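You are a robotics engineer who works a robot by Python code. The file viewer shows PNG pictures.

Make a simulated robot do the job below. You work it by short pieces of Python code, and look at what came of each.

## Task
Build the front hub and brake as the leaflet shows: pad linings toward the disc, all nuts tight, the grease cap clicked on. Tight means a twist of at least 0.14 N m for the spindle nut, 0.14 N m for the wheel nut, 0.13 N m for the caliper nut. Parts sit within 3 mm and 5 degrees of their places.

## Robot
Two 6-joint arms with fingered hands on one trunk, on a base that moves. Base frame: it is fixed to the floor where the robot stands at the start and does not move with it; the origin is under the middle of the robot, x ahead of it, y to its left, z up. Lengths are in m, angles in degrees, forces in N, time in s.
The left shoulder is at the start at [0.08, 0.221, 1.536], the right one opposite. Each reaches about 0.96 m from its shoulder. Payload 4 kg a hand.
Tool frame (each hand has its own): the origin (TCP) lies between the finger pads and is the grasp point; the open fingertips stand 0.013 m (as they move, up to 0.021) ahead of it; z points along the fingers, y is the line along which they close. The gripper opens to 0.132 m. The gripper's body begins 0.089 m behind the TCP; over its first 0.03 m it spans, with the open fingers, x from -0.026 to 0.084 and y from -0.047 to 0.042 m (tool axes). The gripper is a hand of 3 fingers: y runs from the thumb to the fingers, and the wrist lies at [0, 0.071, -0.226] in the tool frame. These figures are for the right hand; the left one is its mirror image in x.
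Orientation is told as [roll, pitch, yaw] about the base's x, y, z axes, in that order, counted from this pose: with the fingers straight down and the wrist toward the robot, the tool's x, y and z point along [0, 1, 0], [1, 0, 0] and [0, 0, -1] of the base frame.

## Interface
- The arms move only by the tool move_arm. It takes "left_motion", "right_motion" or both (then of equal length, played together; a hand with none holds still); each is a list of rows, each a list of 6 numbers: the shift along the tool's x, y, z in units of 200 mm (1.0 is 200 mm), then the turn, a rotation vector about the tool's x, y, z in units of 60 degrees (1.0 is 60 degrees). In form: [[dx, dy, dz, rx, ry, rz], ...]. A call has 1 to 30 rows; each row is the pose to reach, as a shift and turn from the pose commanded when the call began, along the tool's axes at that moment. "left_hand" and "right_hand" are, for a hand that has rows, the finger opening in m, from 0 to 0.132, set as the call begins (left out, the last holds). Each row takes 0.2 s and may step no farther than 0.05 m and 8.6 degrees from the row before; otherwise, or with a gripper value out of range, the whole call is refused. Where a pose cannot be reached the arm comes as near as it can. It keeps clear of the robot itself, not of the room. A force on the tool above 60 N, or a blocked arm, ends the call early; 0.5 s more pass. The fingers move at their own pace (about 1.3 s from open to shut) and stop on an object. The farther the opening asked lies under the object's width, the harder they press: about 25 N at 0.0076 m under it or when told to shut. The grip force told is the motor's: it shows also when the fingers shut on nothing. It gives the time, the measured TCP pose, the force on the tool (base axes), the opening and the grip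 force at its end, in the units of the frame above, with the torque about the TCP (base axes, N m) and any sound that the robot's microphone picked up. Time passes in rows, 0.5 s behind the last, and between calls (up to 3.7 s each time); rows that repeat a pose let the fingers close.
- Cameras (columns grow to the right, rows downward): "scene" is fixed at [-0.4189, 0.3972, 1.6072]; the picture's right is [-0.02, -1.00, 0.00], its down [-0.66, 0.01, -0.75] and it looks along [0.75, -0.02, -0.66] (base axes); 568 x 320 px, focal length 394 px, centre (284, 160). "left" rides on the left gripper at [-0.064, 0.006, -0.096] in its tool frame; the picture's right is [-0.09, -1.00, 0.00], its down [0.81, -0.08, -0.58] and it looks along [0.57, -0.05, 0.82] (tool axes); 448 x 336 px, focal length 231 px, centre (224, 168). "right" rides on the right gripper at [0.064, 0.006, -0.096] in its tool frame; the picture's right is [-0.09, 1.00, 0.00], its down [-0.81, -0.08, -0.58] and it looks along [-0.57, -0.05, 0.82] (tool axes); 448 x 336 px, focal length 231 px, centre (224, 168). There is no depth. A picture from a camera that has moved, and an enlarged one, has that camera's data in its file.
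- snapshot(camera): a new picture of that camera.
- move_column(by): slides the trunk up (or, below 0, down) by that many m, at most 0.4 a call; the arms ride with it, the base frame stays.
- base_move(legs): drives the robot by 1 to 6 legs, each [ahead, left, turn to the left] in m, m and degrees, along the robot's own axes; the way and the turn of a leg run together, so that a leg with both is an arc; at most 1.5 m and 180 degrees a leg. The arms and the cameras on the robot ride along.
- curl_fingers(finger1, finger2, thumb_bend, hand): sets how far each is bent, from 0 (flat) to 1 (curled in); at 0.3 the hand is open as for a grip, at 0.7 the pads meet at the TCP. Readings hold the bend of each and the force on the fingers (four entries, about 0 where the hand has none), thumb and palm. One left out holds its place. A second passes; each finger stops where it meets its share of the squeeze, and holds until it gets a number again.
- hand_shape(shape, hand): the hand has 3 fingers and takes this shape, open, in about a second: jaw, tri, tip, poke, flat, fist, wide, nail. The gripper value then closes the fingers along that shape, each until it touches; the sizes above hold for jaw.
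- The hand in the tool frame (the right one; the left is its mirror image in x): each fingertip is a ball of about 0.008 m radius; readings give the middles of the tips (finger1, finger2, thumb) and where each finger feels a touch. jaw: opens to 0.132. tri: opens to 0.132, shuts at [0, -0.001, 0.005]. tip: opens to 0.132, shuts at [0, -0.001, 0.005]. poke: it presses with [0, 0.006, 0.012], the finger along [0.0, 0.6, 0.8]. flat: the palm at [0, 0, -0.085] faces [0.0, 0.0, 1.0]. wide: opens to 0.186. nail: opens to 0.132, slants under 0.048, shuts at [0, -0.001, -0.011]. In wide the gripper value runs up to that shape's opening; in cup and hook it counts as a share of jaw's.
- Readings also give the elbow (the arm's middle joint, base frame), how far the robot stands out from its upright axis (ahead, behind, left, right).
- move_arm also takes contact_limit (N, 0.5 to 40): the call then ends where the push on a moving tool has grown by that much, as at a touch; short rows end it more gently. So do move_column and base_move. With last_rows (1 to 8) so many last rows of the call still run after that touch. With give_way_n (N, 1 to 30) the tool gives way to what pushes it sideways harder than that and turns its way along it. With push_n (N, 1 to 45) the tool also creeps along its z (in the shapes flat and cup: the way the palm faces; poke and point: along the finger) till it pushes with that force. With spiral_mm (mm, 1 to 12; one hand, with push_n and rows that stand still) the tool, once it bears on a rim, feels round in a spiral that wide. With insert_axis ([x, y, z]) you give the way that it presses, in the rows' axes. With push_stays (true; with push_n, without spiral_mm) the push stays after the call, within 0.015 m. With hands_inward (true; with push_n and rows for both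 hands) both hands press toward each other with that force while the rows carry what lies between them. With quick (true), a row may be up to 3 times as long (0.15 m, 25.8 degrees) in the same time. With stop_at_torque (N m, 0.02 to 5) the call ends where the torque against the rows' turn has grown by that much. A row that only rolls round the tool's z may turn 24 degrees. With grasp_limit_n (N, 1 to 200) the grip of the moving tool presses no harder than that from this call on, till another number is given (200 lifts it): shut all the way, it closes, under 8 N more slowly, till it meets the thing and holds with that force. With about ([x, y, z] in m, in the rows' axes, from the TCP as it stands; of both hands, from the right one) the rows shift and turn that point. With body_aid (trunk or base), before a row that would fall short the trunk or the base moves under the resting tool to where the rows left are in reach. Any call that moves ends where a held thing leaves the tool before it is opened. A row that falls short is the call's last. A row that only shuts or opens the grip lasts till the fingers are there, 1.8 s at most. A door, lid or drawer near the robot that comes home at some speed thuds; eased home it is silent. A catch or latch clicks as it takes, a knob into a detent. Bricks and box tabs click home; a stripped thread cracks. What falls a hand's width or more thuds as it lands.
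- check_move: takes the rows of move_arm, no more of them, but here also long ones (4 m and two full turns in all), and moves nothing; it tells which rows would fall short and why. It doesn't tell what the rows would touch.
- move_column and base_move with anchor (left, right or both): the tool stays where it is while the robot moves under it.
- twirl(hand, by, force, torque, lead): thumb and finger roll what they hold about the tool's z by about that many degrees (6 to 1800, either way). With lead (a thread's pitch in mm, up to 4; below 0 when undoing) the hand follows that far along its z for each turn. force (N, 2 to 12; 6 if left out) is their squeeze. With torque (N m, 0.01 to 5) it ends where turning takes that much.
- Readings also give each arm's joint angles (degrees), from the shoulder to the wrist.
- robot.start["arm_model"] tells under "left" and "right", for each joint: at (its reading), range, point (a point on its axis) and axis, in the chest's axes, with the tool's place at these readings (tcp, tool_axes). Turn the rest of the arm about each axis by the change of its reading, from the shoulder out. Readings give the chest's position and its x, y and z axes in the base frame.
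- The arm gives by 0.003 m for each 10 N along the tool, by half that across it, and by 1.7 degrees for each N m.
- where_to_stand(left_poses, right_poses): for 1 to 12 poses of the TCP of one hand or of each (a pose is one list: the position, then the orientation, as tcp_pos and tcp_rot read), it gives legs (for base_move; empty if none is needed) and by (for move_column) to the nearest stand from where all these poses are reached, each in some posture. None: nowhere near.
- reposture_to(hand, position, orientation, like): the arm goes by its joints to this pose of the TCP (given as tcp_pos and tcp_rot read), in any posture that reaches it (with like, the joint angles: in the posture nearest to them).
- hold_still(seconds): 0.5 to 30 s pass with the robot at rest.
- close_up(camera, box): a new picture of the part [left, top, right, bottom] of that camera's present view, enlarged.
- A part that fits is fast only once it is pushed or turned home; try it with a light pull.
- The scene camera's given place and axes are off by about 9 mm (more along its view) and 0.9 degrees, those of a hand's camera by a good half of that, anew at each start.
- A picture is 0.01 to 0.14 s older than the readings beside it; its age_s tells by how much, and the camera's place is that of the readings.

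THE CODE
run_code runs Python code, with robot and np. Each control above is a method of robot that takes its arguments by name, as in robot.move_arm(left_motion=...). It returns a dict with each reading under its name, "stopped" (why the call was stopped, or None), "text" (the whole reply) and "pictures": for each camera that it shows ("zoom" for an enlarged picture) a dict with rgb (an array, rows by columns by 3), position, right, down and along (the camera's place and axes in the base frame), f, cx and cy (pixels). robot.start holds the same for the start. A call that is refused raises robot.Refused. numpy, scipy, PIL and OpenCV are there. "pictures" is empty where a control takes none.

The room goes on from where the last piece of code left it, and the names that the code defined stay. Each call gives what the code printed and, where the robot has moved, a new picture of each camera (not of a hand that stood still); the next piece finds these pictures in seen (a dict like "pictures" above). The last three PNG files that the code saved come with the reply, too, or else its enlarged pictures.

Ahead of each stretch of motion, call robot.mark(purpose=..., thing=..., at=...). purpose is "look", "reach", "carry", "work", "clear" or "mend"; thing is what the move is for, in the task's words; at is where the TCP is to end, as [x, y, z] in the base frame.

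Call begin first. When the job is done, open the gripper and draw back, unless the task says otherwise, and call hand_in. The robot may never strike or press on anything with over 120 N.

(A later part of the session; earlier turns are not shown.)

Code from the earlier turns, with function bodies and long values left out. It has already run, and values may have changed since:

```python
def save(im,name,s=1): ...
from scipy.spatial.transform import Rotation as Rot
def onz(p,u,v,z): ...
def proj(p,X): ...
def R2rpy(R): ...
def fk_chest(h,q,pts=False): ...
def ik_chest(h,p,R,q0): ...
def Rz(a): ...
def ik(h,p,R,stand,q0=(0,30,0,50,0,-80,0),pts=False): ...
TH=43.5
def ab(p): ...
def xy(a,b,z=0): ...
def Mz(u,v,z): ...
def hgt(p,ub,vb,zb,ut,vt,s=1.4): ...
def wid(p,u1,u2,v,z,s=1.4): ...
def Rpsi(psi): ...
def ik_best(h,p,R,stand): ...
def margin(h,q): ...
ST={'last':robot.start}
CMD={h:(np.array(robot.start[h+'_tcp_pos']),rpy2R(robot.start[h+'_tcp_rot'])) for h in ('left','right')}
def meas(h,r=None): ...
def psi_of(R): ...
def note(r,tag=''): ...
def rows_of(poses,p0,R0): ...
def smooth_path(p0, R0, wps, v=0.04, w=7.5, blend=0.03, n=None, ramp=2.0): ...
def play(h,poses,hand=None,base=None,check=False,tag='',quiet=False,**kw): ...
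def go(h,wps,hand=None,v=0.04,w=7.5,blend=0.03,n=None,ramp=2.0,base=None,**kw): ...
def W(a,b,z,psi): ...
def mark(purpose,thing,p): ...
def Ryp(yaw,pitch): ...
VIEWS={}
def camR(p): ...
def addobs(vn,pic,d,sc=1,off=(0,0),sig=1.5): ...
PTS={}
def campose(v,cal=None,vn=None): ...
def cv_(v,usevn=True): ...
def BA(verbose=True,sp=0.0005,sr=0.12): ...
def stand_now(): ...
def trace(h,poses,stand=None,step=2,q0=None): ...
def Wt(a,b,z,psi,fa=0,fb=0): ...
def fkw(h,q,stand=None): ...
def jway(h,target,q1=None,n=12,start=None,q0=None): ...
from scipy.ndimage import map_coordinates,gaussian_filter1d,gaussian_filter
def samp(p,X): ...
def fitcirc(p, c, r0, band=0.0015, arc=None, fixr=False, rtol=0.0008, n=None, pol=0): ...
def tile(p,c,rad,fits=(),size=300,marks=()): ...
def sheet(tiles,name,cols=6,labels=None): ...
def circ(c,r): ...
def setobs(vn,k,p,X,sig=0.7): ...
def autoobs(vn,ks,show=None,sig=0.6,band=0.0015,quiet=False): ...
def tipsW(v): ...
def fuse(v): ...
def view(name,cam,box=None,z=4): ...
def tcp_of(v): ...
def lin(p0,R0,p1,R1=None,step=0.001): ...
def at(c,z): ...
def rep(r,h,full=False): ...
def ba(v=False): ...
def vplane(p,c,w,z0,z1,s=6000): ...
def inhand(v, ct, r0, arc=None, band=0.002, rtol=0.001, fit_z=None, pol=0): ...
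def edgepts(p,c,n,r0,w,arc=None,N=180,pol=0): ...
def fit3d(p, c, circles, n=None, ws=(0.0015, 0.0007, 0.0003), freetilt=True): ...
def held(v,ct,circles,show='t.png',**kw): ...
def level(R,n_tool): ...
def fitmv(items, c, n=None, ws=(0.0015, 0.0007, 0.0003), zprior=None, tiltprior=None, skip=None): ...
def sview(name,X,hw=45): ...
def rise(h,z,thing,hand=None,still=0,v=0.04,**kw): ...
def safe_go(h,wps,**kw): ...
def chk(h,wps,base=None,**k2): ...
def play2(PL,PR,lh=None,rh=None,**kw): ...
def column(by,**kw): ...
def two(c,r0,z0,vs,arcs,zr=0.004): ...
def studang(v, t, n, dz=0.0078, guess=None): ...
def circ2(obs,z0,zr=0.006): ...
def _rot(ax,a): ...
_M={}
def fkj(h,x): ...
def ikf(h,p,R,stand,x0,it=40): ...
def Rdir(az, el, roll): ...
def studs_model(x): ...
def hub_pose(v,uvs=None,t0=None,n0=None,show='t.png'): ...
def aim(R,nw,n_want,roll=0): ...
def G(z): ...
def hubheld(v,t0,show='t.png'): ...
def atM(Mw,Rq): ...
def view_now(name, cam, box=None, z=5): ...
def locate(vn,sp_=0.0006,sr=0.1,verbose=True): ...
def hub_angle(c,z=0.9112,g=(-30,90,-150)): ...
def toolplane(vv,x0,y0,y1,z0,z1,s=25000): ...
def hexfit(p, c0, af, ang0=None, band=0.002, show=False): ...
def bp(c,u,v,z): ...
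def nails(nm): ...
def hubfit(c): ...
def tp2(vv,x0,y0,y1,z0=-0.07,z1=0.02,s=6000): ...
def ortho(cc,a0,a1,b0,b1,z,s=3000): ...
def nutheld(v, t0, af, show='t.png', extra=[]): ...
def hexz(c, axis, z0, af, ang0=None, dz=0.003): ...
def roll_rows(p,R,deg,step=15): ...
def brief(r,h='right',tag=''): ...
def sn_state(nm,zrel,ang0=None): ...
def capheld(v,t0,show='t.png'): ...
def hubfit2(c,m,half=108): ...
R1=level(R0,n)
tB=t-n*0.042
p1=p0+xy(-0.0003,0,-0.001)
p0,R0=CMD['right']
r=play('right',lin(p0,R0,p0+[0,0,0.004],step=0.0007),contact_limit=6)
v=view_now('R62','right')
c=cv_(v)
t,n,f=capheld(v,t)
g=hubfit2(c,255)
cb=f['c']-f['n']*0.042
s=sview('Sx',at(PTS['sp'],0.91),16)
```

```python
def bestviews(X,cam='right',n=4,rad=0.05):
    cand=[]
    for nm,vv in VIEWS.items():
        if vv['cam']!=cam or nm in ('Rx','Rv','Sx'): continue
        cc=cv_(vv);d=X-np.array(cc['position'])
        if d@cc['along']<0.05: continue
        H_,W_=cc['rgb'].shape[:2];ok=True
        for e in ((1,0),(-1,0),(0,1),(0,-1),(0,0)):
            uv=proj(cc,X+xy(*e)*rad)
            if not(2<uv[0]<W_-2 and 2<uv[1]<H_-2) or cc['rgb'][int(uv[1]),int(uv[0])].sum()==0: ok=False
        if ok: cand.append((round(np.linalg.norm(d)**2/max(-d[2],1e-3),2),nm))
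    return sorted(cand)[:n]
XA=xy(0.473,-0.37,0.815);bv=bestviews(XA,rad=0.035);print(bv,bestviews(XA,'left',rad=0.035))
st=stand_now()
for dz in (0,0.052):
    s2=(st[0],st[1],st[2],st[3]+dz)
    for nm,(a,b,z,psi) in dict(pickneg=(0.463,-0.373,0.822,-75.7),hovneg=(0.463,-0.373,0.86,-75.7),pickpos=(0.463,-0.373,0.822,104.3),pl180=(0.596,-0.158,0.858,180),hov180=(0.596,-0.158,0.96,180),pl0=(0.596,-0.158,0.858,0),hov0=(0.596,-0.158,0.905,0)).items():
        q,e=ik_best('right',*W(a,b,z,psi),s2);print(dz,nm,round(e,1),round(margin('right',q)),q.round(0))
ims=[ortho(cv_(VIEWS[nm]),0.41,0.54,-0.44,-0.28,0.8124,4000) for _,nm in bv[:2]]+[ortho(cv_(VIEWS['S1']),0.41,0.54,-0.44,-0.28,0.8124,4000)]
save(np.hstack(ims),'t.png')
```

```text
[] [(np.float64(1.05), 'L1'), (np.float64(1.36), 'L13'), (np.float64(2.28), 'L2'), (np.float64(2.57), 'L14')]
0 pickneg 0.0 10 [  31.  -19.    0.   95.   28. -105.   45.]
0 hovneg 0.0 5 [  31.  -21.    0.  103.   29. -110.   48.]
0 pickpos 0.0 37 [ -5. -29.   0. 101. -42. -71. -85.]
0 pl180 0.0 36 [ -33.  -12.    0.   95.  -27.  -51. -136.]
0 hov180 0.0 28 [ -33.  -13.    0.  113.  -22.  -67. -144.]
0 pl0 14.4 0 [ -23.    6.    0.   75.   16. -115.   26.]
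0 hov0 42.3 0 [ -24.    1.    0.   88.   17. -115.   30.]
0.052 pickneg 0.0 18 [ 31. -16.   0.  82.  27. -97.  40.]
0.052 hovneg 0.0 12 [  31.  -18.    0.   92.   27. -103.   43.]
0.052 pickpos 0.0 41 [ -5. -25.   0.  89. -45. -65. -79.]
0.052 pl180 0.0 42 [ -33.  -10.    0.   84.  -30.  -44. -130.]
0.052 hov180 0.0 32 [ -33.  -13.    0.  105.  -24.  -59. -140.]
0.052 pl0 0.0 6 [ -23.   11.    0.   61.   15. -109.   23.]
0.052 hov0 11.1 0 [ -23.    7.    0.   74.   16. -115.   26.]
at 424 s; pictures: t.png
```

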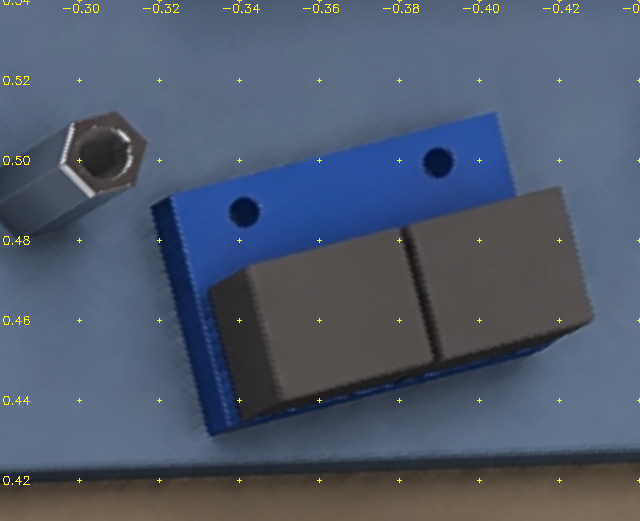

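```python
from scipy.ndimage import maximum_filter1d
def shoulder(h,st=None):
    x,y,hd,z=st or stand_now();return np.array([x,y,z])+Rz(hd)@[0.08,0.221 if h=='left' else -0.221,0]
def lean(h,p,R,tau):
    d=p-shoulder(h);d[2]=0;d/=np.linalg.norm(d);return Rot.from_rotvec(np.radians(tau)*np.cross(d,[0,0,1.])).as_matrix()@R
def turn_path(h,pts,n,ramp=1.5,m=4,q0=None,blend=0.03,start=None):
    # pts: (position, psi unwrapped, share of time); lean added where the wrist would hit its stop
    P=np.array([q[0] for q in pts]);PS=np.array([q[1] for q in pts],float);U=np.array([q[2] for q in pts],float)
    tt=np.linspace(0,n,n*20+1);vel=np.minimum(1,np.minimum(tt,n-tt)/ramp);s=np.r_[0,np.cumsum((vel[1:]+vel[:-1])/2)];s=(s/s[-1])[::20]
    def f(u):
        hw=min(blend,u,1-u);us=u+np.linspace(-hw,hw,9)
        return np.array([np.interp(us,U,P[:,k]).mean() for k in range(3)]),np.interp(us,U,PS).mean()
    S=[f(u) for u in s];st=stand_now();q=np.array(q0 if q0 is not None else ST['last'][h+'_joint angles'],float);need=[]
    for p,ps in S:
        for tau in np.arange(0,45,1.5):
            q2,e=ik(h,p,lean(h,p,Rpsi(ps),tau),st,q)
            if e<0.3 and abs(q2[5])<115-m: break
        q=q2;need.append(tau)
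    need=np.array(need);env=need.copy()
    if need.max()>0:
        for i in range(len(env)): env[i]=max(need[j]-2.0*abs(i-j) for j in range(len(need)))
        env=gaussian_filter1d(np.maximum(env,0),1.0,mode='nearest')+0.3*(env>0)
        k=np.arange(len(env));env=np.minimum(env,need[0]+2.5*k);env=np.minimum(env,need[-1]+2.5*k[::-1])
    out=[(p,lean(h,p,Rpsi(ps),t_)) for (p,ps),t_ in zip(S,env)]
    st_=[(np.linalg.norm(b[0]-a[0]),np.degrees(np.linalg.norm(Rot.from_matrix(b[1]@a[1].T).as_rotvec()))) for a,b in zip([start or out[0]]+out[1:-1],out[1:])]
    print('lean',env.round(0).astype(int).tolist(),'max step',np.max(st_,0).round(4))
    return out[1:]
hA=(PTS['padA1']+PTS['padA2'])/2;uA=PTS['padA2']-PTS['padA1'];uA[2]=0;uA/=np.linalg.norm(uA);wA=np.cross([0,0,1.],uA);print(ab(uA),ab(wA))
GA=hA+wA*0.033;psA=np.degrees(np.arctan2(*ab(-uA)[[1,0]]));print(ab(GA),psA)
p0,R0=CMD['right']
P1=[(p0,R0)]*2+smooth_path(p0,R0,[(at(p0,0.962),Rpsi(150))],n=3,ramp=0.5)
pts=[(P1[-1][0],150,0),(xy(0.575,-0.25,0.965),95,0.245),(xy(0.53,-0.33,0.94),45,0.465),(xy(0.48,-0.37,0.895),-20,0.755),(at(GA,0.862),psA,1)]
P2=turn_path('right',pts,30,ramp=1.2,start=P1[-1])
q=trace('right',P1+P2,step=3)
print(robot.check_move(right_motion=rows_of(P1[2:]+P2[:27],p0,R0))['text'])
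```

```text
[-0.2471  0.969   0.    ] [-0.969  -0.2471  0.    ]
[ 0.4612 -0.3733  0.8124] -75.69127511686123
lean [0, 0, 0, 0, 1, 3, 5, 7, 9, 11, 13, 15, 17, 18, 19, 20, 21, 21, 21, 21, 20, 19, 18, 17, 15, 12, 10, 8, 5, 2, 0] max step [0.0271 8.2768]
1 [ 0.5948 -0.0599  0.9287] psi 165 [ -48.   -1.    0.   97.  -35.  -78. -115.] m 37 
4 [ 0.5948 -0.0599  0.952 ] psi 154 [ -49.    0.    0.   99.  -38.  -87. -108.] m 28 
7 [ 0.5909 -0.0976  0.9626] psi 139 [ -46.   -1.    0.  102.  -40.  -96. -100.] m 19 
10 [ 0.5825 -0.1784  0.9639] psi 116 [ -37.   -8.    0.  109.  -41. -104.  -87.] m 11 
13 [ 0.5721 -0.2529  0.9632] psi 92 [ -27.  -14.    0.  115.  -40. -107.  -72.] m 8 
16 [ 0.5512 -0.2922  0.9518] psi 69 [ -20.  -19.    0.  117.  -34. -110.  -53.] m 5 
19 [ 0.5302 -0.3282  0.9396] psi 47 [ -11.  -24.    0.  118.  -27. -110.  -35.] m 5 
22 [ 0.512  -0.3444  0.9238] psi 23 [  -3.  -26.    0.  118.  -16. -109.  -19.] m 6 
25 [ 0.494  -0.3588  0.9076] psi -1 [   8.  -27.    0.  116.   -5. -110.   -6.] m 5 
28 [ 0.4783 -0.3702  0.8919] psi -26 [  18.  -26.    0.  113.    6. -110.    7.] m 5 
31 [ 0.4702 -0.3717  0.8779] psi -49 [  26.  -24.    0.  109.   17. -112.   24.] m 3 
34 [ 0.4623 -0.3731  0.8639] psi -72 [  31.  -22.    0.  104.   27. -110.   44.] m 5 
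35 [ 0.4612 -0.3733  0.862 ] psi -76 [  32.  -21.    0.  103.   28. -111.   47.] m 4 
right hand would fall short: row 26, 27, 28, 29, 30 (row 26: the arm would meet the robot's body; short by 0.007 m and 8.0 degrees; another posture of the arm reaches the last pose; with body_aid the robot looks for a place from which the rows are in reach)
right fingertips at the last pose, as now bent (base frame): [[0.633, 0.056, 0.871], [0.628, 0.033, 0.869], [0.56, 0.061, 0.864]]
at 424 s; pictures: scene
```

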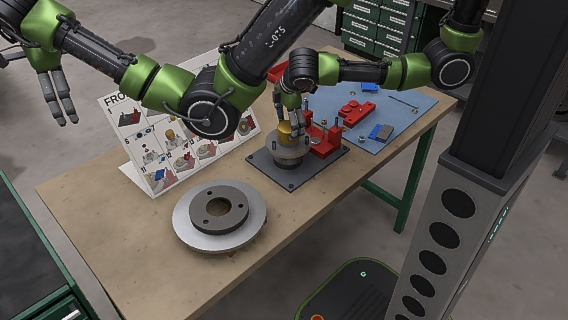

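```python
XD=xy(0.556,0.229,0.835)
print(bestviews(XD,'left',8,0.12),bestviews(XD,'right',8,0.10))
T=[];L_=[]
names_=[n for _,n in bestviews(XD,'left',5,0.12)]+['S1']+[n for _,n in bestviews(XD,'right',3,0.10)]
for nm in names_:
    cc=cv_(VIEWS[nm]);T.append(tile(cc,XD,0.125,[circ(XD,0.1175)],480));L_.append(nm+' '+str(ab(np.array(cc['position'])).round(2)))
sheet(T,'t.png',3,L_)
```

```text
[(np.float64(0.7), 'L2'), (np.float64(0.71), 'L10'), (np.float64(0.86), 'L9'), (np.float64(0.92), 'L3'), (np.float64(0.97), 'L8')] [(np.float64(0.77), 'R8'), (np.float64(0.8), 'R22'), (np.float64(0.8), 'R26'), (np.float64(0.81), 'R59'), (np.float64(0.83), 'R50'), (np.float64(0.84), 'R60'), (np.float64(0.85), 'R15'), (np.float64(0.85), 'R43')]
at 424 s; pictures: t.png
```

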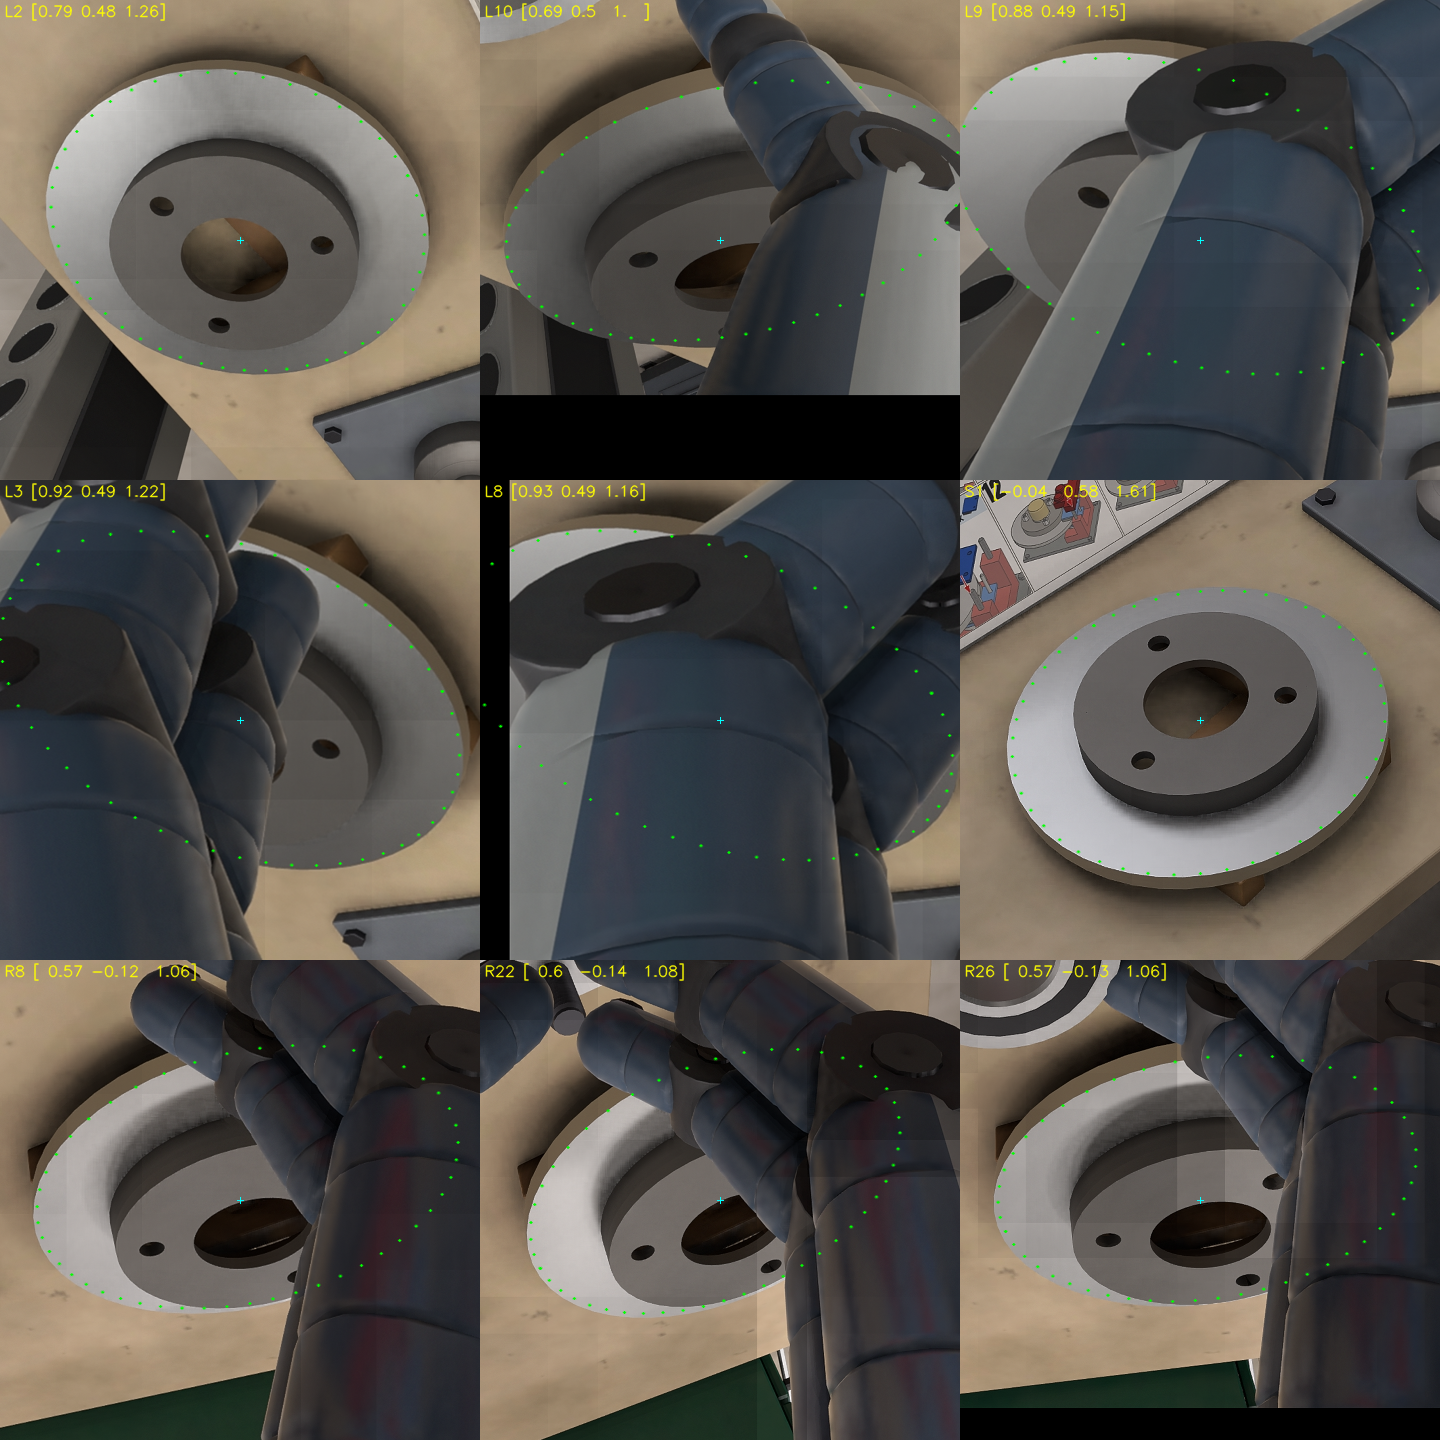

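```python
def untile(p,c,rad,size,u,v):
    uv=proj(p,c);hw=rad*p['f']/np.linalg.norm(np.array(c)-p['position'])*1.25;s=size/(2*hw);return uv+(np.array([u,v])-size/2)/s
for nm,(u,v) in (('S1',(1245-960,904-480)),('S1',(1391-960,765-480)),('L3',(351,534-480)),('L2',(308,56)),('R26',(998-960,1127-960)),('R8',(28,1151-960))):
    cc=cv_(VIEWS[nm]);uv=untile(cc,XD,0.125,480,u,v);X=onz(cc,*uv,0.804);d=ab(X-XD);print(nm,ab(X),round(np.degrees(np.arctan2(d[1],d[0]))),round(np.hypot(*d[:2]),3))
DC=(PTS['dh1']+PTS['dh2']+PTS['dh3'])/3;print('holes centre',ab(DC),[ (round(np.degrees(np.arctan2(*ab(PTS[k]-DC)[[1,0]])),1),round(np.linalg.norm(PTS[k]-DC),4)) for k in ('dh1','dh2','dh3')])
for nm in ('S1','L2','L14'):
    cc=cv_(VIEWS[nm]);o=np.array(cc['position'])
    for lab,z0,r0,arc in (('rim top',0.836,0.1195,'far'),('hat top',0.8566,0.0745,'far'),('bore',0.8566,0.0328,'near'),('rim bottom',0.825,0.1195,'nr'),('hat base',0.836,0.0745,'nr')):
        d=ab(o-DC);m=np.degrees(np.arctan2(d[1],d[0]))
        f=fitcirc(cc,at(DC,z0),r0,0.002,arc=(m,65) if arc=='nr' else arc,rtol=0.002 if arc!='nr' else 0.0008,fixr=arc=='nr')
        if f is None: continue
        dd=f['c']-o;s=(DC[:2]-o[:2])@dd[:2]/(dd[:2]@dd[:2]);X=o+dd*s
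        print(nm,lab,'z %.4f r %.4f off %.1f'%(X[2],f['r']*s,np.linalg.norm((X-DC)[:2])*1000),round(f['frac'],2),round(f['rms'],2))
save(np.hstack([vplane(cv_(VIEWS['S1']),at(DC,0)+0.1195*(lambda d:d/np.linalg.norm(d))(at(np.array(cv_(VIEWS['S1'])['position'])-DC,0)),0.06,0.79,0.86)]),'t.png')
```

```text
S1 [0.4464 0.2839 0.804 ] 153 0.123
S1 [0.463  0.1506 0.804 ] -140 0.122
L3 [0.6487 0.3129 0.804 ] 42 0.125
L2 [0.647  0.3114 0.804 ] 42 0.123
R26 [0.6617 0.1716 0.804 ] -29 0.12
R8 [0.663  0.1729 0.804 ] -28 0.121
holes centre [0.5561 0.2293 0.8566] [(np.float64(-12.0), np.float64(0.0561)), (np.float64(-132.0), np.float64(0.056)), (np.float64(108.0), np.float64(0.056))]
S1 rim top z 0.8363 r 0.1199 off 0.1 1.0 0.25
S1 hat top z 0.8563 r 0.0759 off 0.1 0.99 0.24
S1 bore z 0.8564 r 0.0329 off 0.1 1.0 0.13
S1 rim bottom z 0.8240 r 0.1197 off 0.1 0.99 0.26
S1 hat base z 0.8345 r 0.0746 off 0.2 0.97 0.74
L2 rim top z 0.8366 r 0.1200 off 0.0 1.0 0.28
L2 hat top z 0.8568 r 0.0759 off 0.1 1.0 0.27
L2 bore z 0.8566 r 0.0329 off 0.0 1.0 0.17
L2 rim bottom z 0.8240 r 0.1198 off 0.1 0.84 0.33
L2 hat base z 0.8345 r 0.0748 off 0.2 0.97 0.8
L14 rim top z 0.8363 r 0.1204 off 0.1 0.2 0.33
L14 hat top z 0.8537 r 0.0831 off 5.1 0.13 0.55
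at 424 s; pictures: t.png
```

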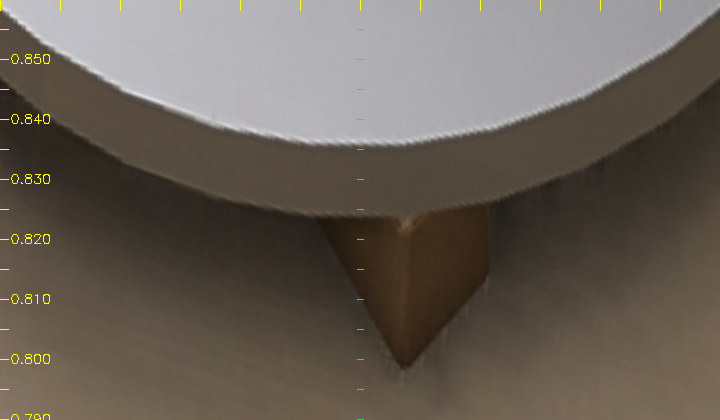

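```python
st=stand_now();p0,R0=CMD['right'];Rc=Rz(st[2]);cc0=np.array([st[0],st[1],st[3]])
q=np.array(ST['last']['right_joint angles'],float)
for i,(p,R) in enumerate(P1[2:]+P2):
    q,e,pts_=ik('right',p,R,st,q,pts=True)
    if i>=22: print(i+1,((pts_-cc0)@Rc).round(3).tolist()[2:6:1])
print(robot.where_to_stand(right_poses=[list(at(GA,0.822))+[0,0,psA+TH],list(at(GA,0.86))+[0,0,psA+TH],list(xy(0.596,-0.157,0.858))+[0,0,180+TH-360],list(xy(0.596,-0.157,0.96))+[0,0,180+TH-360]])['text'])
```

```text
23 [[-0.052, -0.203, -0.352], [0.057, -0.218, -0.391], [0.287, -0.248, -0.391], [0.263, -0.251, -0.457]]
24 [[-0.051, -0.195, -0.352], [0.056, -0.216, -0.392], [0.284, -0.261, -0.396], [0.26, -0.258, -0.462]]
25 [[-0.048, -0.186, -0.352], [0.056, -0.214, -0.394], [0.281, -0.274, -0.401], [0.257, -0.265, -0.466]]
26 [[-0.044, -0.18, -0.353], [0.059, -0.213, -0.396], [0.279, -0.286, -0.407], [0.256, -0.271, -0.471]]
27 [[-0.038, -0.175, -0.355], [0.062, -0.213, -0.399], [0.279, -0.296, -0.412], [0.257, -0.276, -0.475]]
28 [[-0.03, -0.173, -0.357], [0.068, -0.215, -0.402], [0.281, -0.307, -0.418], [0.259, -0.281, -0.479]]
29 [[-0.023, -0.171, -0.358], [0.072, -0.216, -0.405], [0.281, -0.317, -0.424], [0.261, -0.285, -0.484]]
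30 [[-0.017, -0.169, -0.36], [0.076, -0.218, -0.408], [0.281, -0.326, -0.431], [0.263, -0.29, -0.488]]
31 [[-0.012, -0.167, -0.361], [0.079, -0.219, -0.411], [0.279, -0.333, -0.437], [0.265, -0.294, -0.493]]
32 [[-0.008, -0.166, -0.362], [0.08, -0.22, -0.414], [0.277, -0.34, -0.444], [0.266, -0.298, -0.498]]
33 [[-0.002, -0.169, -0.364], [0.086, -0.223, -0.416], [0.282, -0.344, -0.447], [0.271, -0.301, -0.501]]
legs: []
by: 0.0
at 424 s; pictures: scene
```

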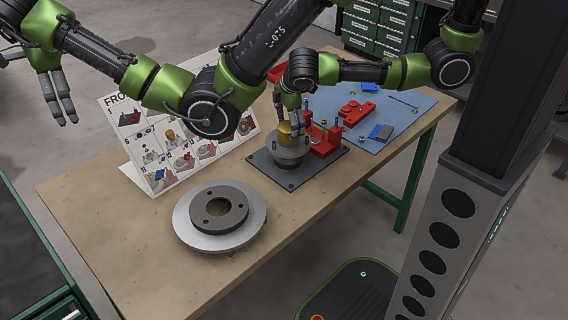

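```python
def rimpose(C,phi,yaw,beta,rf=0.107,w=0.017):
    # C: centre of the ring's underside; the middle between the two fingertips lies under it at radius rf
    az=phi+180+yaw;R=Rdir(az,-beta,0);F=np.array(C)+xy(np.cos(np.radians(phi)),np.sin(np.radians(phi)))*rf-[0,0,0.0075]
    return F-R@np.array([0,w/2+0.008,0.005]),R
def mkstand(a,b,hd,z): p=xy(a,b);return (p[0],p[1],hd+TH,z)
def elb(Ps,st):
    e=(Ps[2]-np.array([st[0],st[1],st[3]]))@Rz(st[2]);return np.hypot(max(e[0]-0.06,0,-0.2-e[0]),max(abs(e[1])-0.10,0))
def solve(h,p,R,st,x0=None):
    sh=shoulder(h,st);w_=p+R@np.array([0,0.071,-0.226]);d=w_-sh;az=(np.degrees(np.arctan2(d[1],d[0]))-st[2]+180)%360-180;s=1 if h=='left' else -1
    best=(None,-999,None)
    for x in ([x0] if x0 is not None else [(s*az,20,70,j5,j6,j7) for j5,j6,j7 in ((0,-60,0),(70,-70,60),(-70,-70,-60),(70,-70,-60),(-70,-70,60))]):
        o=ikf(h,p,R,st,x)
        if o[2] is not None:
            xx=o[0].copy()
            if xx[4]>0 and x0 is None: xx[3]+=180;xx[4]*=-1;xx[5]+=180
            xx[3]=(xx[3]+180)%360-180;xx[5]=(xx[5]+180)%360-180;rg=_M[h][5];m=np.minimum(xx-rg[:,0],rg[:,1]-xx).min()
            if m>best[1]: best=(xx,m,o[2])
            if x0 is None and m>-60: break
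    return best
C0=at(DC,0.824);C1=at(PTS['sp'],0.8586)
import time,itertools;t0=time.time();res=[]
for a_,b_,hd,z in itertools.product((0.02,0.08,0.14,0.2),(-0.1,0.0,0.08,0.16,0.24),(-40,-20,0),(1.25,1.35,1.45)):
    st=mkstand(a_,b_,hd,z);row=[]
    for C,phi in ((C0,63.8),(C1,45)):
        L=solve('left',*rimpose(C,phi,30,41),st);R_=solve('right',*rimpose(C,phi+180,-10,41),st)
        row+=[L[1],R_[1],elb(L[2],st) if L[2] is not None else 0,elb(R_[2],st) if R_[2] is not None else 0]
    res.append(((a_,b_,hd,z),row))
print(time.time()-t0)
sc=lambda r:min(r[0],r[1],(r[2]-0.08)*1000,(r[3]-0.08)*1000)
for key in (lambda q:min(sc(q[1][:4]),sc(q[1][4:])),lambda q:sc(q[1][:4]),lambda q:sc(q[1][4:])):
    for q in sorted(res,key=key,reverse=True)[:8]: print(q[0],np.round(q[1],2))
    print()
```

```text
8.38049578666687
(0.08, 0.24, 0, 1.25) [18.95 21.66  0.18  0.09 33.19 23.9   0.27  0.12]
(0.02, 0.24, -20, 1.35) [13.48 54.91  0.2   0.12 30.07 41.46  0.31  0.17]
(0.02, 0.24, -20, 1.25) [13.46 40.29  0.2   0.12 29.84 40.2   0.29  0.18]
(0.02, 0.16, 0, 1.25) [11.32 28.29  0.25  0.13 24.66 27.5   0.32  0.11]
(0.08, 0.24, -20, 1.25) [11.17 31.28  0.15  0.13 31.79 34.71  0.24  0.15]
(0.08, 0.24, -20, 1.35) [10.99 47.91  0.15  0.13 32.23 35.68  0.24  0.14]
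(0.14, 0.24, -20, 1.45) [ 8.94 50.52  0.13  0.13 34.63 28.69  0.22  0.13]
(0.14, 0.24, -20, 1.25) [ 7.99 23.63  0.11  0.14 34.18 27.95  0.19  0.12]

(0.02, 0.24, 0, 1.35) [  20.39   45.54    0.23    0.11 -999.     31.84    0.      0.15]
(0.02, 0.24, 0, 1.25) [  20.11   28.83    0.22    0.11 -999.     31.1     0.      0.15]
(0.08, 0.24, 0, 1.45) [  19.96   46.3     0.21    0.1  -999.     24.45    0.      0.13]
(0.02, 0.24, 0, 1.45) [  15.93   49.13    0.31    0.12 -999.     32.      0.      0.16]
(0.08, 0.24, 0, 1.35) [  19.1    38.78    0.18    0.1  -999.     24.13    0.      0.11]
(0.02, 0.24, -20, 1.45) [  14.8    53.36    0.24    0.13 -999.     41.24    0.      0.19]
(0.08, 0.24, 0, 1.25) [18.95 21.66  0.18  0.09 33.19 23.9   0.27  0.12]
(0.02, 0.24, -20, 1.35) [13.48 54.91  0.2   0.12 30.07 41.46  0.31  0.17]

(0.08, 0.24, -20, 1.35) [10.99 47.91  0.15  0.13 32.23 35.68  0.24  0.14]
(0.08, 0.24, -20, 1.25) [11.17 31.28  0.15  0.13 31.79 34.71  0.24  0.15]
(0.02, 0.24, -20, 1.35) [13.48 54.91  0.2   0.12 30.07 41.46  0.31  0.17]
(0.14, 0.24, -40, 1.45) [-4.9  50.56  0.11  0.12 30.03 36.36  0.18  0.16]
(0.2, 0.24, -40, 1.45) [-11.95  48.57   0.07   0.14  33.3   29.91   0.14   0.14]
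(0.14, 0.24, -40, 1.35) [-7.14 51.06  0.08  0.13 29.84 36.35  0.16  0.15]
(0.02, 0.24, -20, 1.25) [13.46 40.29  0.2   0.12 29.84 40.2   0.29  0.18]
(0.2, 0.24, -40, 1.35) [-14.95  43.22   0.04   0.15  33.16  29.69   0.13   0.13]
at 424 s; pictures: none, as the robot has not moved
```

```python
p0,R0=CMD['right']
mark('clear','grease cap',at(p0,0.978))
r=play('right',[(p0,R0)]*2,hand=0.098,quiet=True);brief(r)
r=column(0.05);print(r['trunk travel left (down, up)'])
v=view('R63','right');c=cv_(v);g=hubfit2(c,255)
GA=hA+wA*0.0345;psP=psA+180
wps=[W(0.56,-0.25,0.965,128),(at(GA,0.90),Rpsi(psP+2)),(at(GA,0.868),Rpsi(psP))]
chk('right',wps,blend=0.03)
st=stand_now();print(st)
for z in (0.858,0.88,0.90,0.91):
    for tau in (0,2,4):
        p=xy(0.596,-0.156,z);q,e=ik_best('right',p,lean('right',p,Rpsi(0),tau),st);print(z,tau,round(e,1),round(margin('right',q),1),end=' | ')
    print()
```

```text
t=425.3 [ 0.5959 -0.0599  0.9295] psi 165 F [0.7 1.6 0. ] Tz -0.02 open 0.0963 grip 0.1 [0.1, 0.1, 0.1]  []
t=426.7 left ab [0.7706 0.4194 1.2109] psi 160.0 tilt [-0.13 -0.06] F [0.1 0.7 0. ] T [-0.015  0.028  0.01 ] open 0.1072 grip 0.1
   tips [[-0.0121, 0.062, 0.0049], [0.0119, 0.0616, 0.0045], [-0.0001, -0.0628, 0.0042]] ff [0.1, 0.0, 0.1, 0.1, 0.0, 0.1] q [37.4, 30.6, 0.0, 92.9, 33.1, -97.7, 134.9]
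t=426.7 right ab [ 0.5958 -0.0612  0.9782] psi 164.8 tilt [-0.65  0.28] F [-0.3  0.8 -0.6] T [ 0.021  0.008 -0.01 ] open 0.0963 grip 0.0
   tips [[0.012, 0.0571, 0.0058], [-0.0116, 0.0568, 0.0045], [0.0, -0.0582, 0.0041]] ff [0.0, 0.0, 0.0, 0.0, 0.0, 0.0] q [-48.1, -1.7, 0.0, 97.5, -35.3, -78.0, -114.7]
[0.2147, 0.0698, 1.5849]
[-0.837, 0.003]
hub [ 0.5966 -0.0595  0.8828] 1.0
13 every row is in reach
(np.float64(0.2102018313799143), np.float64(0.06553309490786632), np.float64(43.48862073926786), np.float64(1.5849))
0.858 0 0.0 5.6 | 0.858 2 0.0 6.7 | 0.858 4 0.0 7.8 | 
0.88 0 0.0 1.3 | 0.88 2 0.0 2.5 | 0.88 4 0.0 3.7 | 
0.9 0 8.8 0.0 | 0.9 2 4.2 0.0 | 0.9 4 0.0 0.2 | 
0.91 0 15.4 0.0 | 0.91 2 10.6 0.0 | 0.91 4 5.7 0.0 |
at 427 s; pictures: scene, right, left, 3412_zoom.png, 3413_zoom.png, 3414_zoom.png
```

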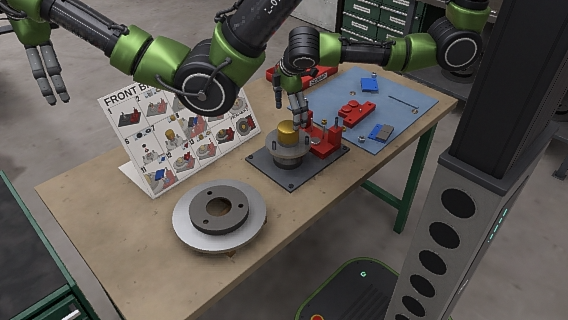

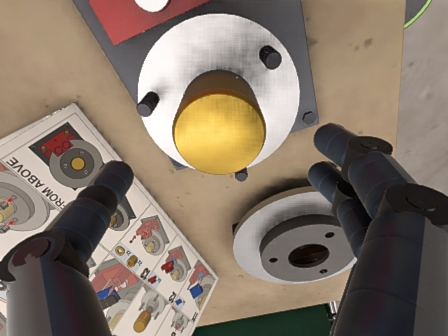

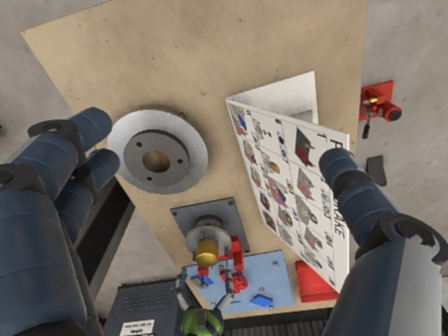

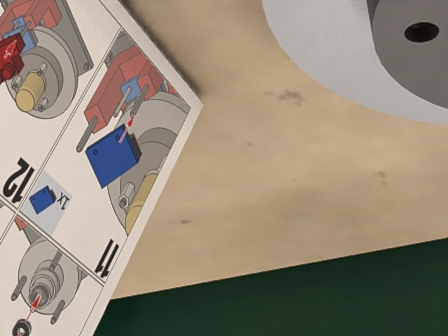

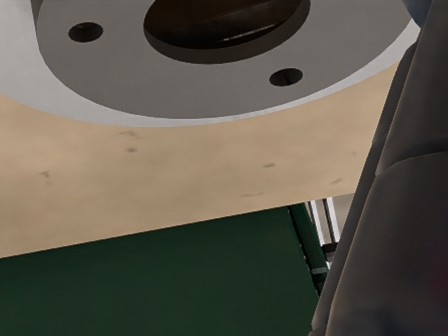

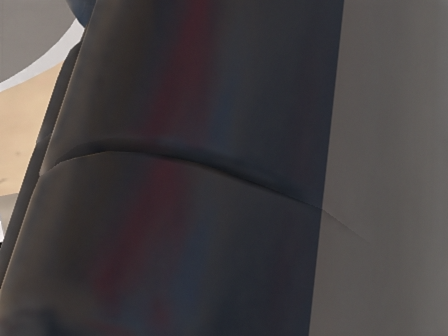

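```python
CMD['right']=tcp_of(v);p0,R0=CMD['right']
for sa in (mkstand(0.1,0.24,-15,1.585),mkstand(0.1,0.24,-15,1.45),mkstand(0.08,0.24,-20,1.5)):
    print([ (z,round(solve('right',*W(0.596,-0.156,z,0),sa)[1],1)) for z in (0.858,0.91,0.96)],[ (z,round(solve('right',*W(0.596,-0.156,z,180),sa)[1],1)) for z in (0.858,0.91)])
for z in (0.823,0.85,0.87):
    o=solve('right',at(GA,z),Rpsi(psA),st);print(z,o[0].round(0),round(o[1]),round(elb(o[2],st),3))
pts=[(p0,165,0),(xy(0.59,-0.24,0.968),112,0.22),(xy(0.565,-0.33,0.93),55,0.455),(xy(0.52,-0.37,0.885),-15,0.745),(at(GA,0.858),psA,1)]
P2=turn_path('right',pts,30,ramp=1.0,start=(p0,R0),m=5)
print(robot.check_move(right_motion=rows_of(P2,p0,R0))['text'])
print(robot.check_move(right_motion=rows_of(P2[1:]+[(at(GA,0.822),Rpsi(psA))],p0,R0))['text'])
save(c,'r.png',0.3)
```

```text
[(0.858, -999), (0.91, -999), (0.96, np.float64(-0.5))] [(0.858, np.float64(29.0)), (0.91, np.float64(23.1))]
[(0.858, np.float64(-7.7)), (0.91, np.float64(-17.1)), (0.96, np.float64(-24.9))] [(0.858, np.float64(17.5)), (0.91, np.float64(14.9))]
[(0.858, -999), (0.91, np.float64(0.2)), (0.96, np.float64(-11.4))] [(0.858, np.float64(18.9)), (0.91, np.float64(15.8))]
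0.823 [ 32. -16.  84.  26. -98.  40.] 17 0.085
0.85 [  32.  -18.   90.   27. -102.   42.] 13 0.078
0.87 [  32.  -19.   94.   27. -105.   44.] 10 0.074
lean [0, 0, 0, 0, 0, 0, 0, 0, 0, 0, 1, 2, 4, 6, 8, 9, 11, 12, 13, 14, 13, 13, 12, 11, 9, 8, 6, 4, 2, 1, 0] max step [0.0282 8.5777]
every row is in reach
right fingertips at the last pose, as now bent (base frame): [[0.646, 0.026, 0.852], [0.633, 0.005, 0.852], [0.542, 0.077, 0.853]]
every row is in reach
right fingertips at the last pose, as now bent (base frame): [[0.646, 0.026, 0.816], [0.633, 0.005, 0.816], [0.542, 0.077, 0.817]]
at 427 s; pictures: scene, r.png
```

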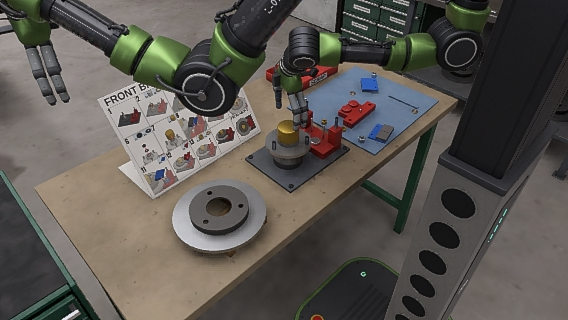

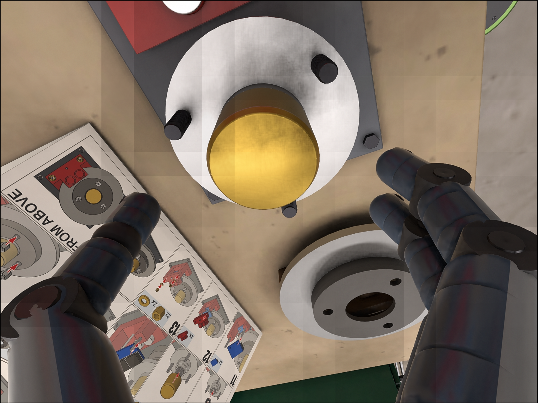

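```python
mark('reach','inner pad',at(GA,0.823))
r=play('right',P2,hand=0.100)
v=view('R64','right');c=cv_(v);p,R=tcp_of(v)
fs=[fitcirc(c,PTS[k],0.0038,0.003,rtol=0.0004) for k in ('padA1','padA2')]
for k,f in zip(('padA1','padA2'),fs): print(k,(ab(f['c']-PTS[k])*1000).round(2),f['r'],f['frac'],f['rms'])
print(ab(p))
save(tile(c,at(GA,0.815),0.06,fs,900),'t.png')
save(np.hstack([ortho(c,0.41,0.53,-0.44,-0.31,z,4500) for z in (0.8124,0.8226)]),'mat.png')
```

```text
t=433.3 right ab [ 0.461  -0.3734  0.8573] psi -75.7 tilt [-0.1   0.39] F [-0.6  1.1  0.4] T [-0.001  0.028 -0.01 ] open 0.0995 grip 0.0
   tips [[0.012, 0.0571, 0.0058], [-0.0121, 0.0584, 0.0047], [0.0002, -0.0594, 0.0047]] ff [0.0, 0.0, 0.0, 0.0, 0.0, 0.1] q [32.1, -18.9, 0.0, 92.1, 27.4, -103.1, 42.5]
padA1 [ 0.54 -0.48  0.  ] 0.0038789256455794355 1.0 0.2301212478369286
padA2 [ 0.44 -0.35  0.  ] 0.003894913825173462 0.9833333333333333 0.2975902283277886
[ 0.4602 -0.3732  0.8572]
at 433 s; pictures: scene, right, t.png, mat.png
```

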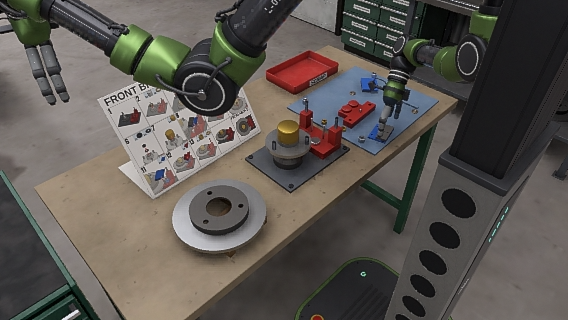

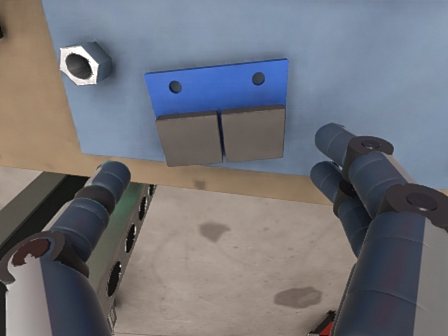

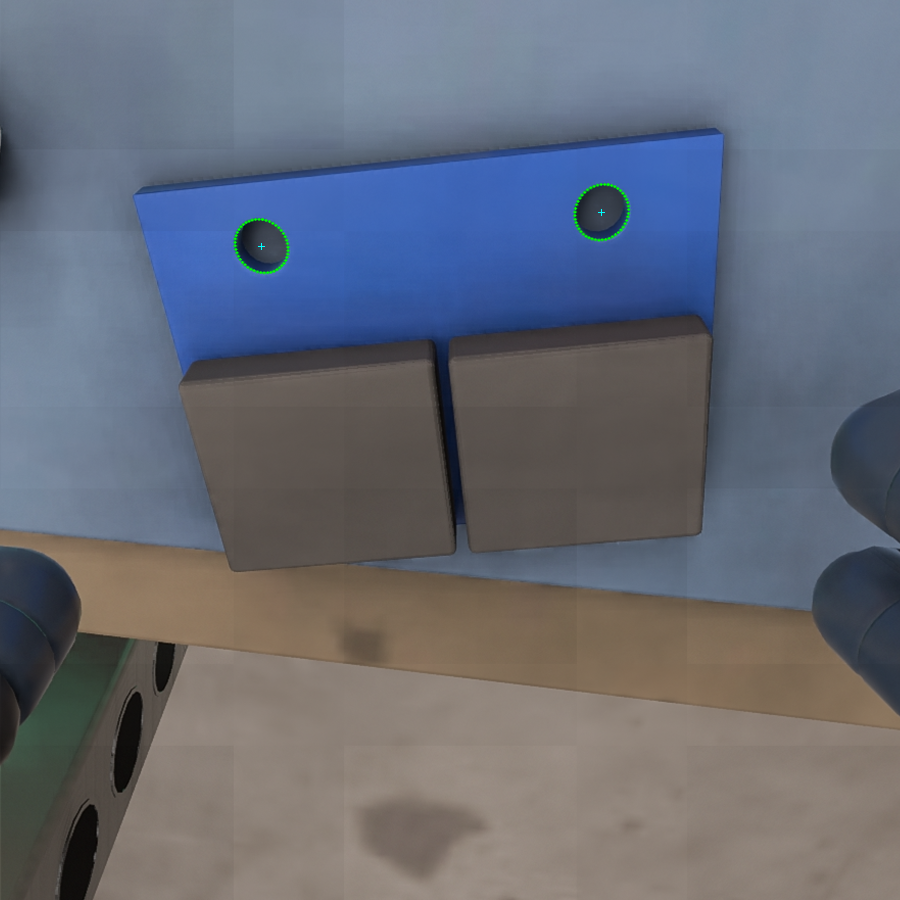

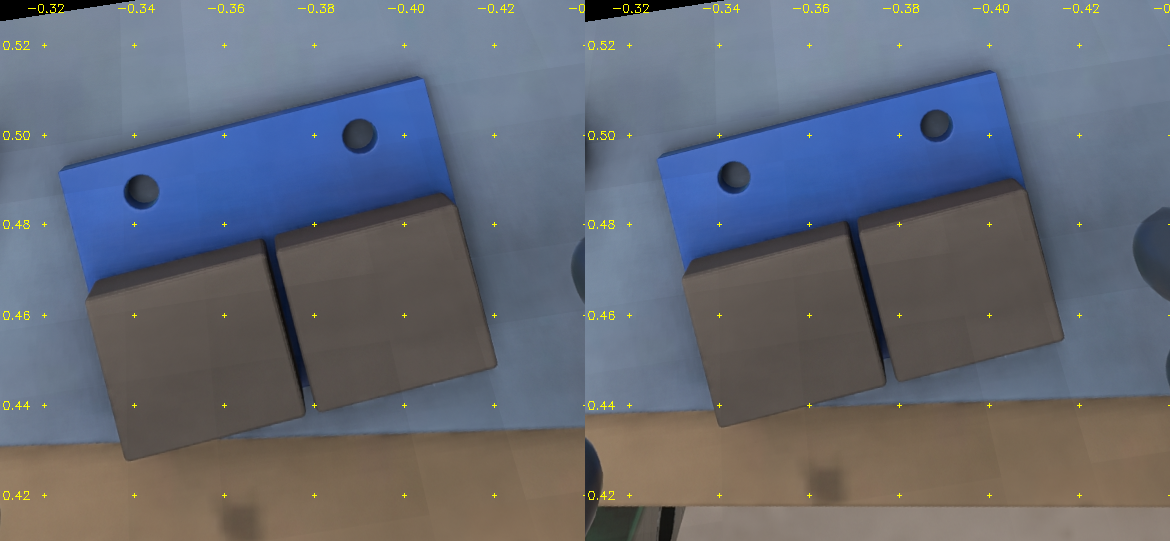

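```python
CMD['right']=tcp_of(v);p0,R0=CMD['right']
H1,H2=fs[0]['c'],fs[1]['c'];u_=(H1-H2)/np.linalg.norm(H1-H2);w_=np.cross(u_,[0,0,1.]);print(np.linalg.norm(H1-H2),ab(w_))
Rg=Rpsi(np.degrees(np.arctan2(*ab(u_)[[1,0]])));pg=at((H1+H2)/2+w_*0.034+u_*0.0005,0.8232)
r=play('right',smooth_path(p0,R0,[(at(pg,0.845),Rg),(pg,Rg)],v=0.012,blend=0.008,ramp=1.5),quiet=True);brief(r)
v=view('R65','right');c=cv_(v);p,R=tcp_of(v)
def twoholes(c,Xa,Xb,r0,D,band=0.002,arc=None):
    # two holes of known spacing on a level face: depth from their spacing
    fa=fitcirc(c,Xa,r0,band,arc=arc,rtol=0.0005);fb=fitcirc(c,Xb,r0,band,arc=arc,rtol=0.0005)
    o=np.array(c['position']);s=D/np.linalg.norm(fa['c']-fb['c'])
    return o+(fa['c']-o)*s,o+(fb['c']-o)*s,[fa,fb]
Ha,Hb,ff=twoholes(c,H1,H2,0.00388,0.0500);print([(R.T@(X-p)*1000).round(1) for X in (Ha,Hb,ff[0]['c'],ff[1]['c'])],ab(p))
save(tile(c,at(GA,0.815),0.055,ff,700),'t.png')
```

```text
0.05005358598676874 [-0.9687 -0.2483  0.    ]
 t=434.8 [ 0.4617 -0.3748  0.8222] psi -76 F [ 0.7 -0.8  0. ] Tz 0.00 open 0.0995 grip 0.1 [0.1, 0.0, 0.0]  []
[array([33.3, 23.4, 10.4]), array([ 33.3, -26.6,  10.6]), array([33.4, 23.3, 10. ]), array([ 33.4, -26.5,  10.2])] [ 0.462  -0.375   0.8225]
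at 435 s; pictures: scene, right, t.png
```

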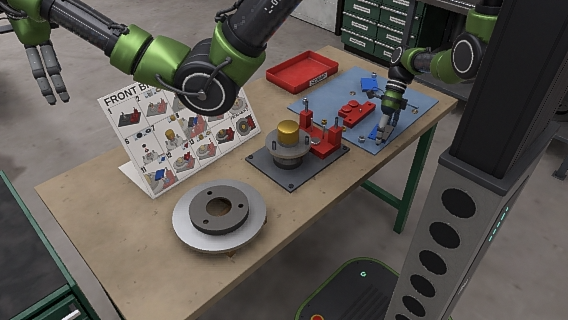

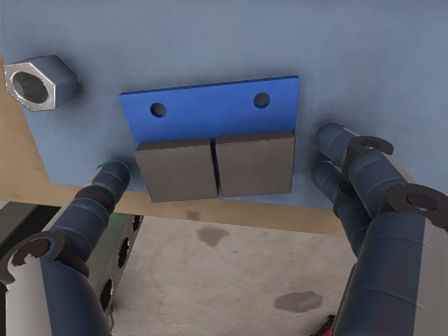

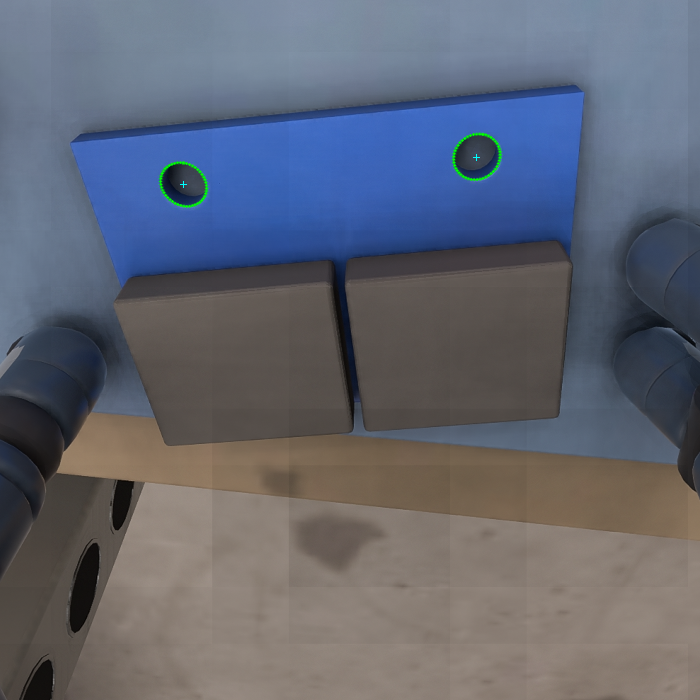

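```python
CMD['right']=tcp_of(v);p0,R0=CMD['right'];p1=p0+[0,0,0.0012]-R0[:,1]*0.001
r=play('right',[(p1,R0)]*2,hand=0.0,grasp_limit_n=20)
mark('carry','inner pad',xy(0.596,-0.157,0.859))
P=smooth_path(p1,R0,[(p1+[0,0,0.012],R0),(p1+xy(0.006,0,0.036),Rpsi(-62))],n=5,ramp=1.2,blend=0.01)
r=play('right',P+[P[-1]])
v=view('R66','right');c=cv_(v);p,R=tcp_of(v)
Ha,Hb,ff=twoholes(c,p+R@np.array([0.0333,0.0245,0.0115]),p+R@np.array([0.0333,-0.0255,0.0115]),0.00388,0.0500);print([(R.T@(X-p)*1000).round(1) for X in (Ha,Hb,ff[0]['c'],ff[1]['c'])],ab(p))
save(tile(c,p+R@np.array([0.01,0,0.01]),0.055,ff,700),'t.png')
```

```text
t=435.8 right ab [ 0.4609 -0.3734  0.8242] psi -75.7 tilt [0.07 0.12] F [ 0.2 -0.1 -0.6] T [-0.014 -0.     0.01 ] open 0.0774 grip 0.1
   tips [[0.0122, 0.0462, 0.0049], [-0.0123, 0.0466, 0.0054], [-0.0008, -0.0487, 0.0033]] ff [0.8, 0.4, 0.0, 0.1, 1.4, 0.0] q [32.2, -16.5, 0.0, 84.2, 26.8, -98.2, 39.9]
   >> right_touch: [[0.0125, 0.0394, 0.0056], [-0.012, 0.0399, 0.0056], [0.0, -0.0411, 0.0036]]
t=437.3 right ab [ 0.4663 -0.3734  0.8619] psi -62.1 tilt [-0.31 -0.28] F [-0.1 -0.1 -2. ] T [-0.014 -0.     0.   ] open 0.0738 grip 20.2
   tips [[0.0122, 0.045, 0.0049], [-0.0123, 0.0445, 0.005], [0.0003, -0.0457, 0.0039]] ff [10.1, 9.6, 0.0, 0.0, 19.7, 0.0] q [27.8, -16.8, 0.0, 91.3, 22.2, -107.8, 34.8]
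   >> right_touch: [[0.0125, 0.0403, 0.0049], [-0.0126, 0.0407, 0.0048], [-0.0003, -0.0396, 0.0035]]
[array([33.2, 25. , 13.2]), array([ 33. , -25. ,  13.2]), array([33.8, 24.7, 11.5]), array([ 33.6, -24.5,  11.5])] [ 0.4664 -0.3733  0.8611]
at 437 s; pictures: scene, right, t.png
```

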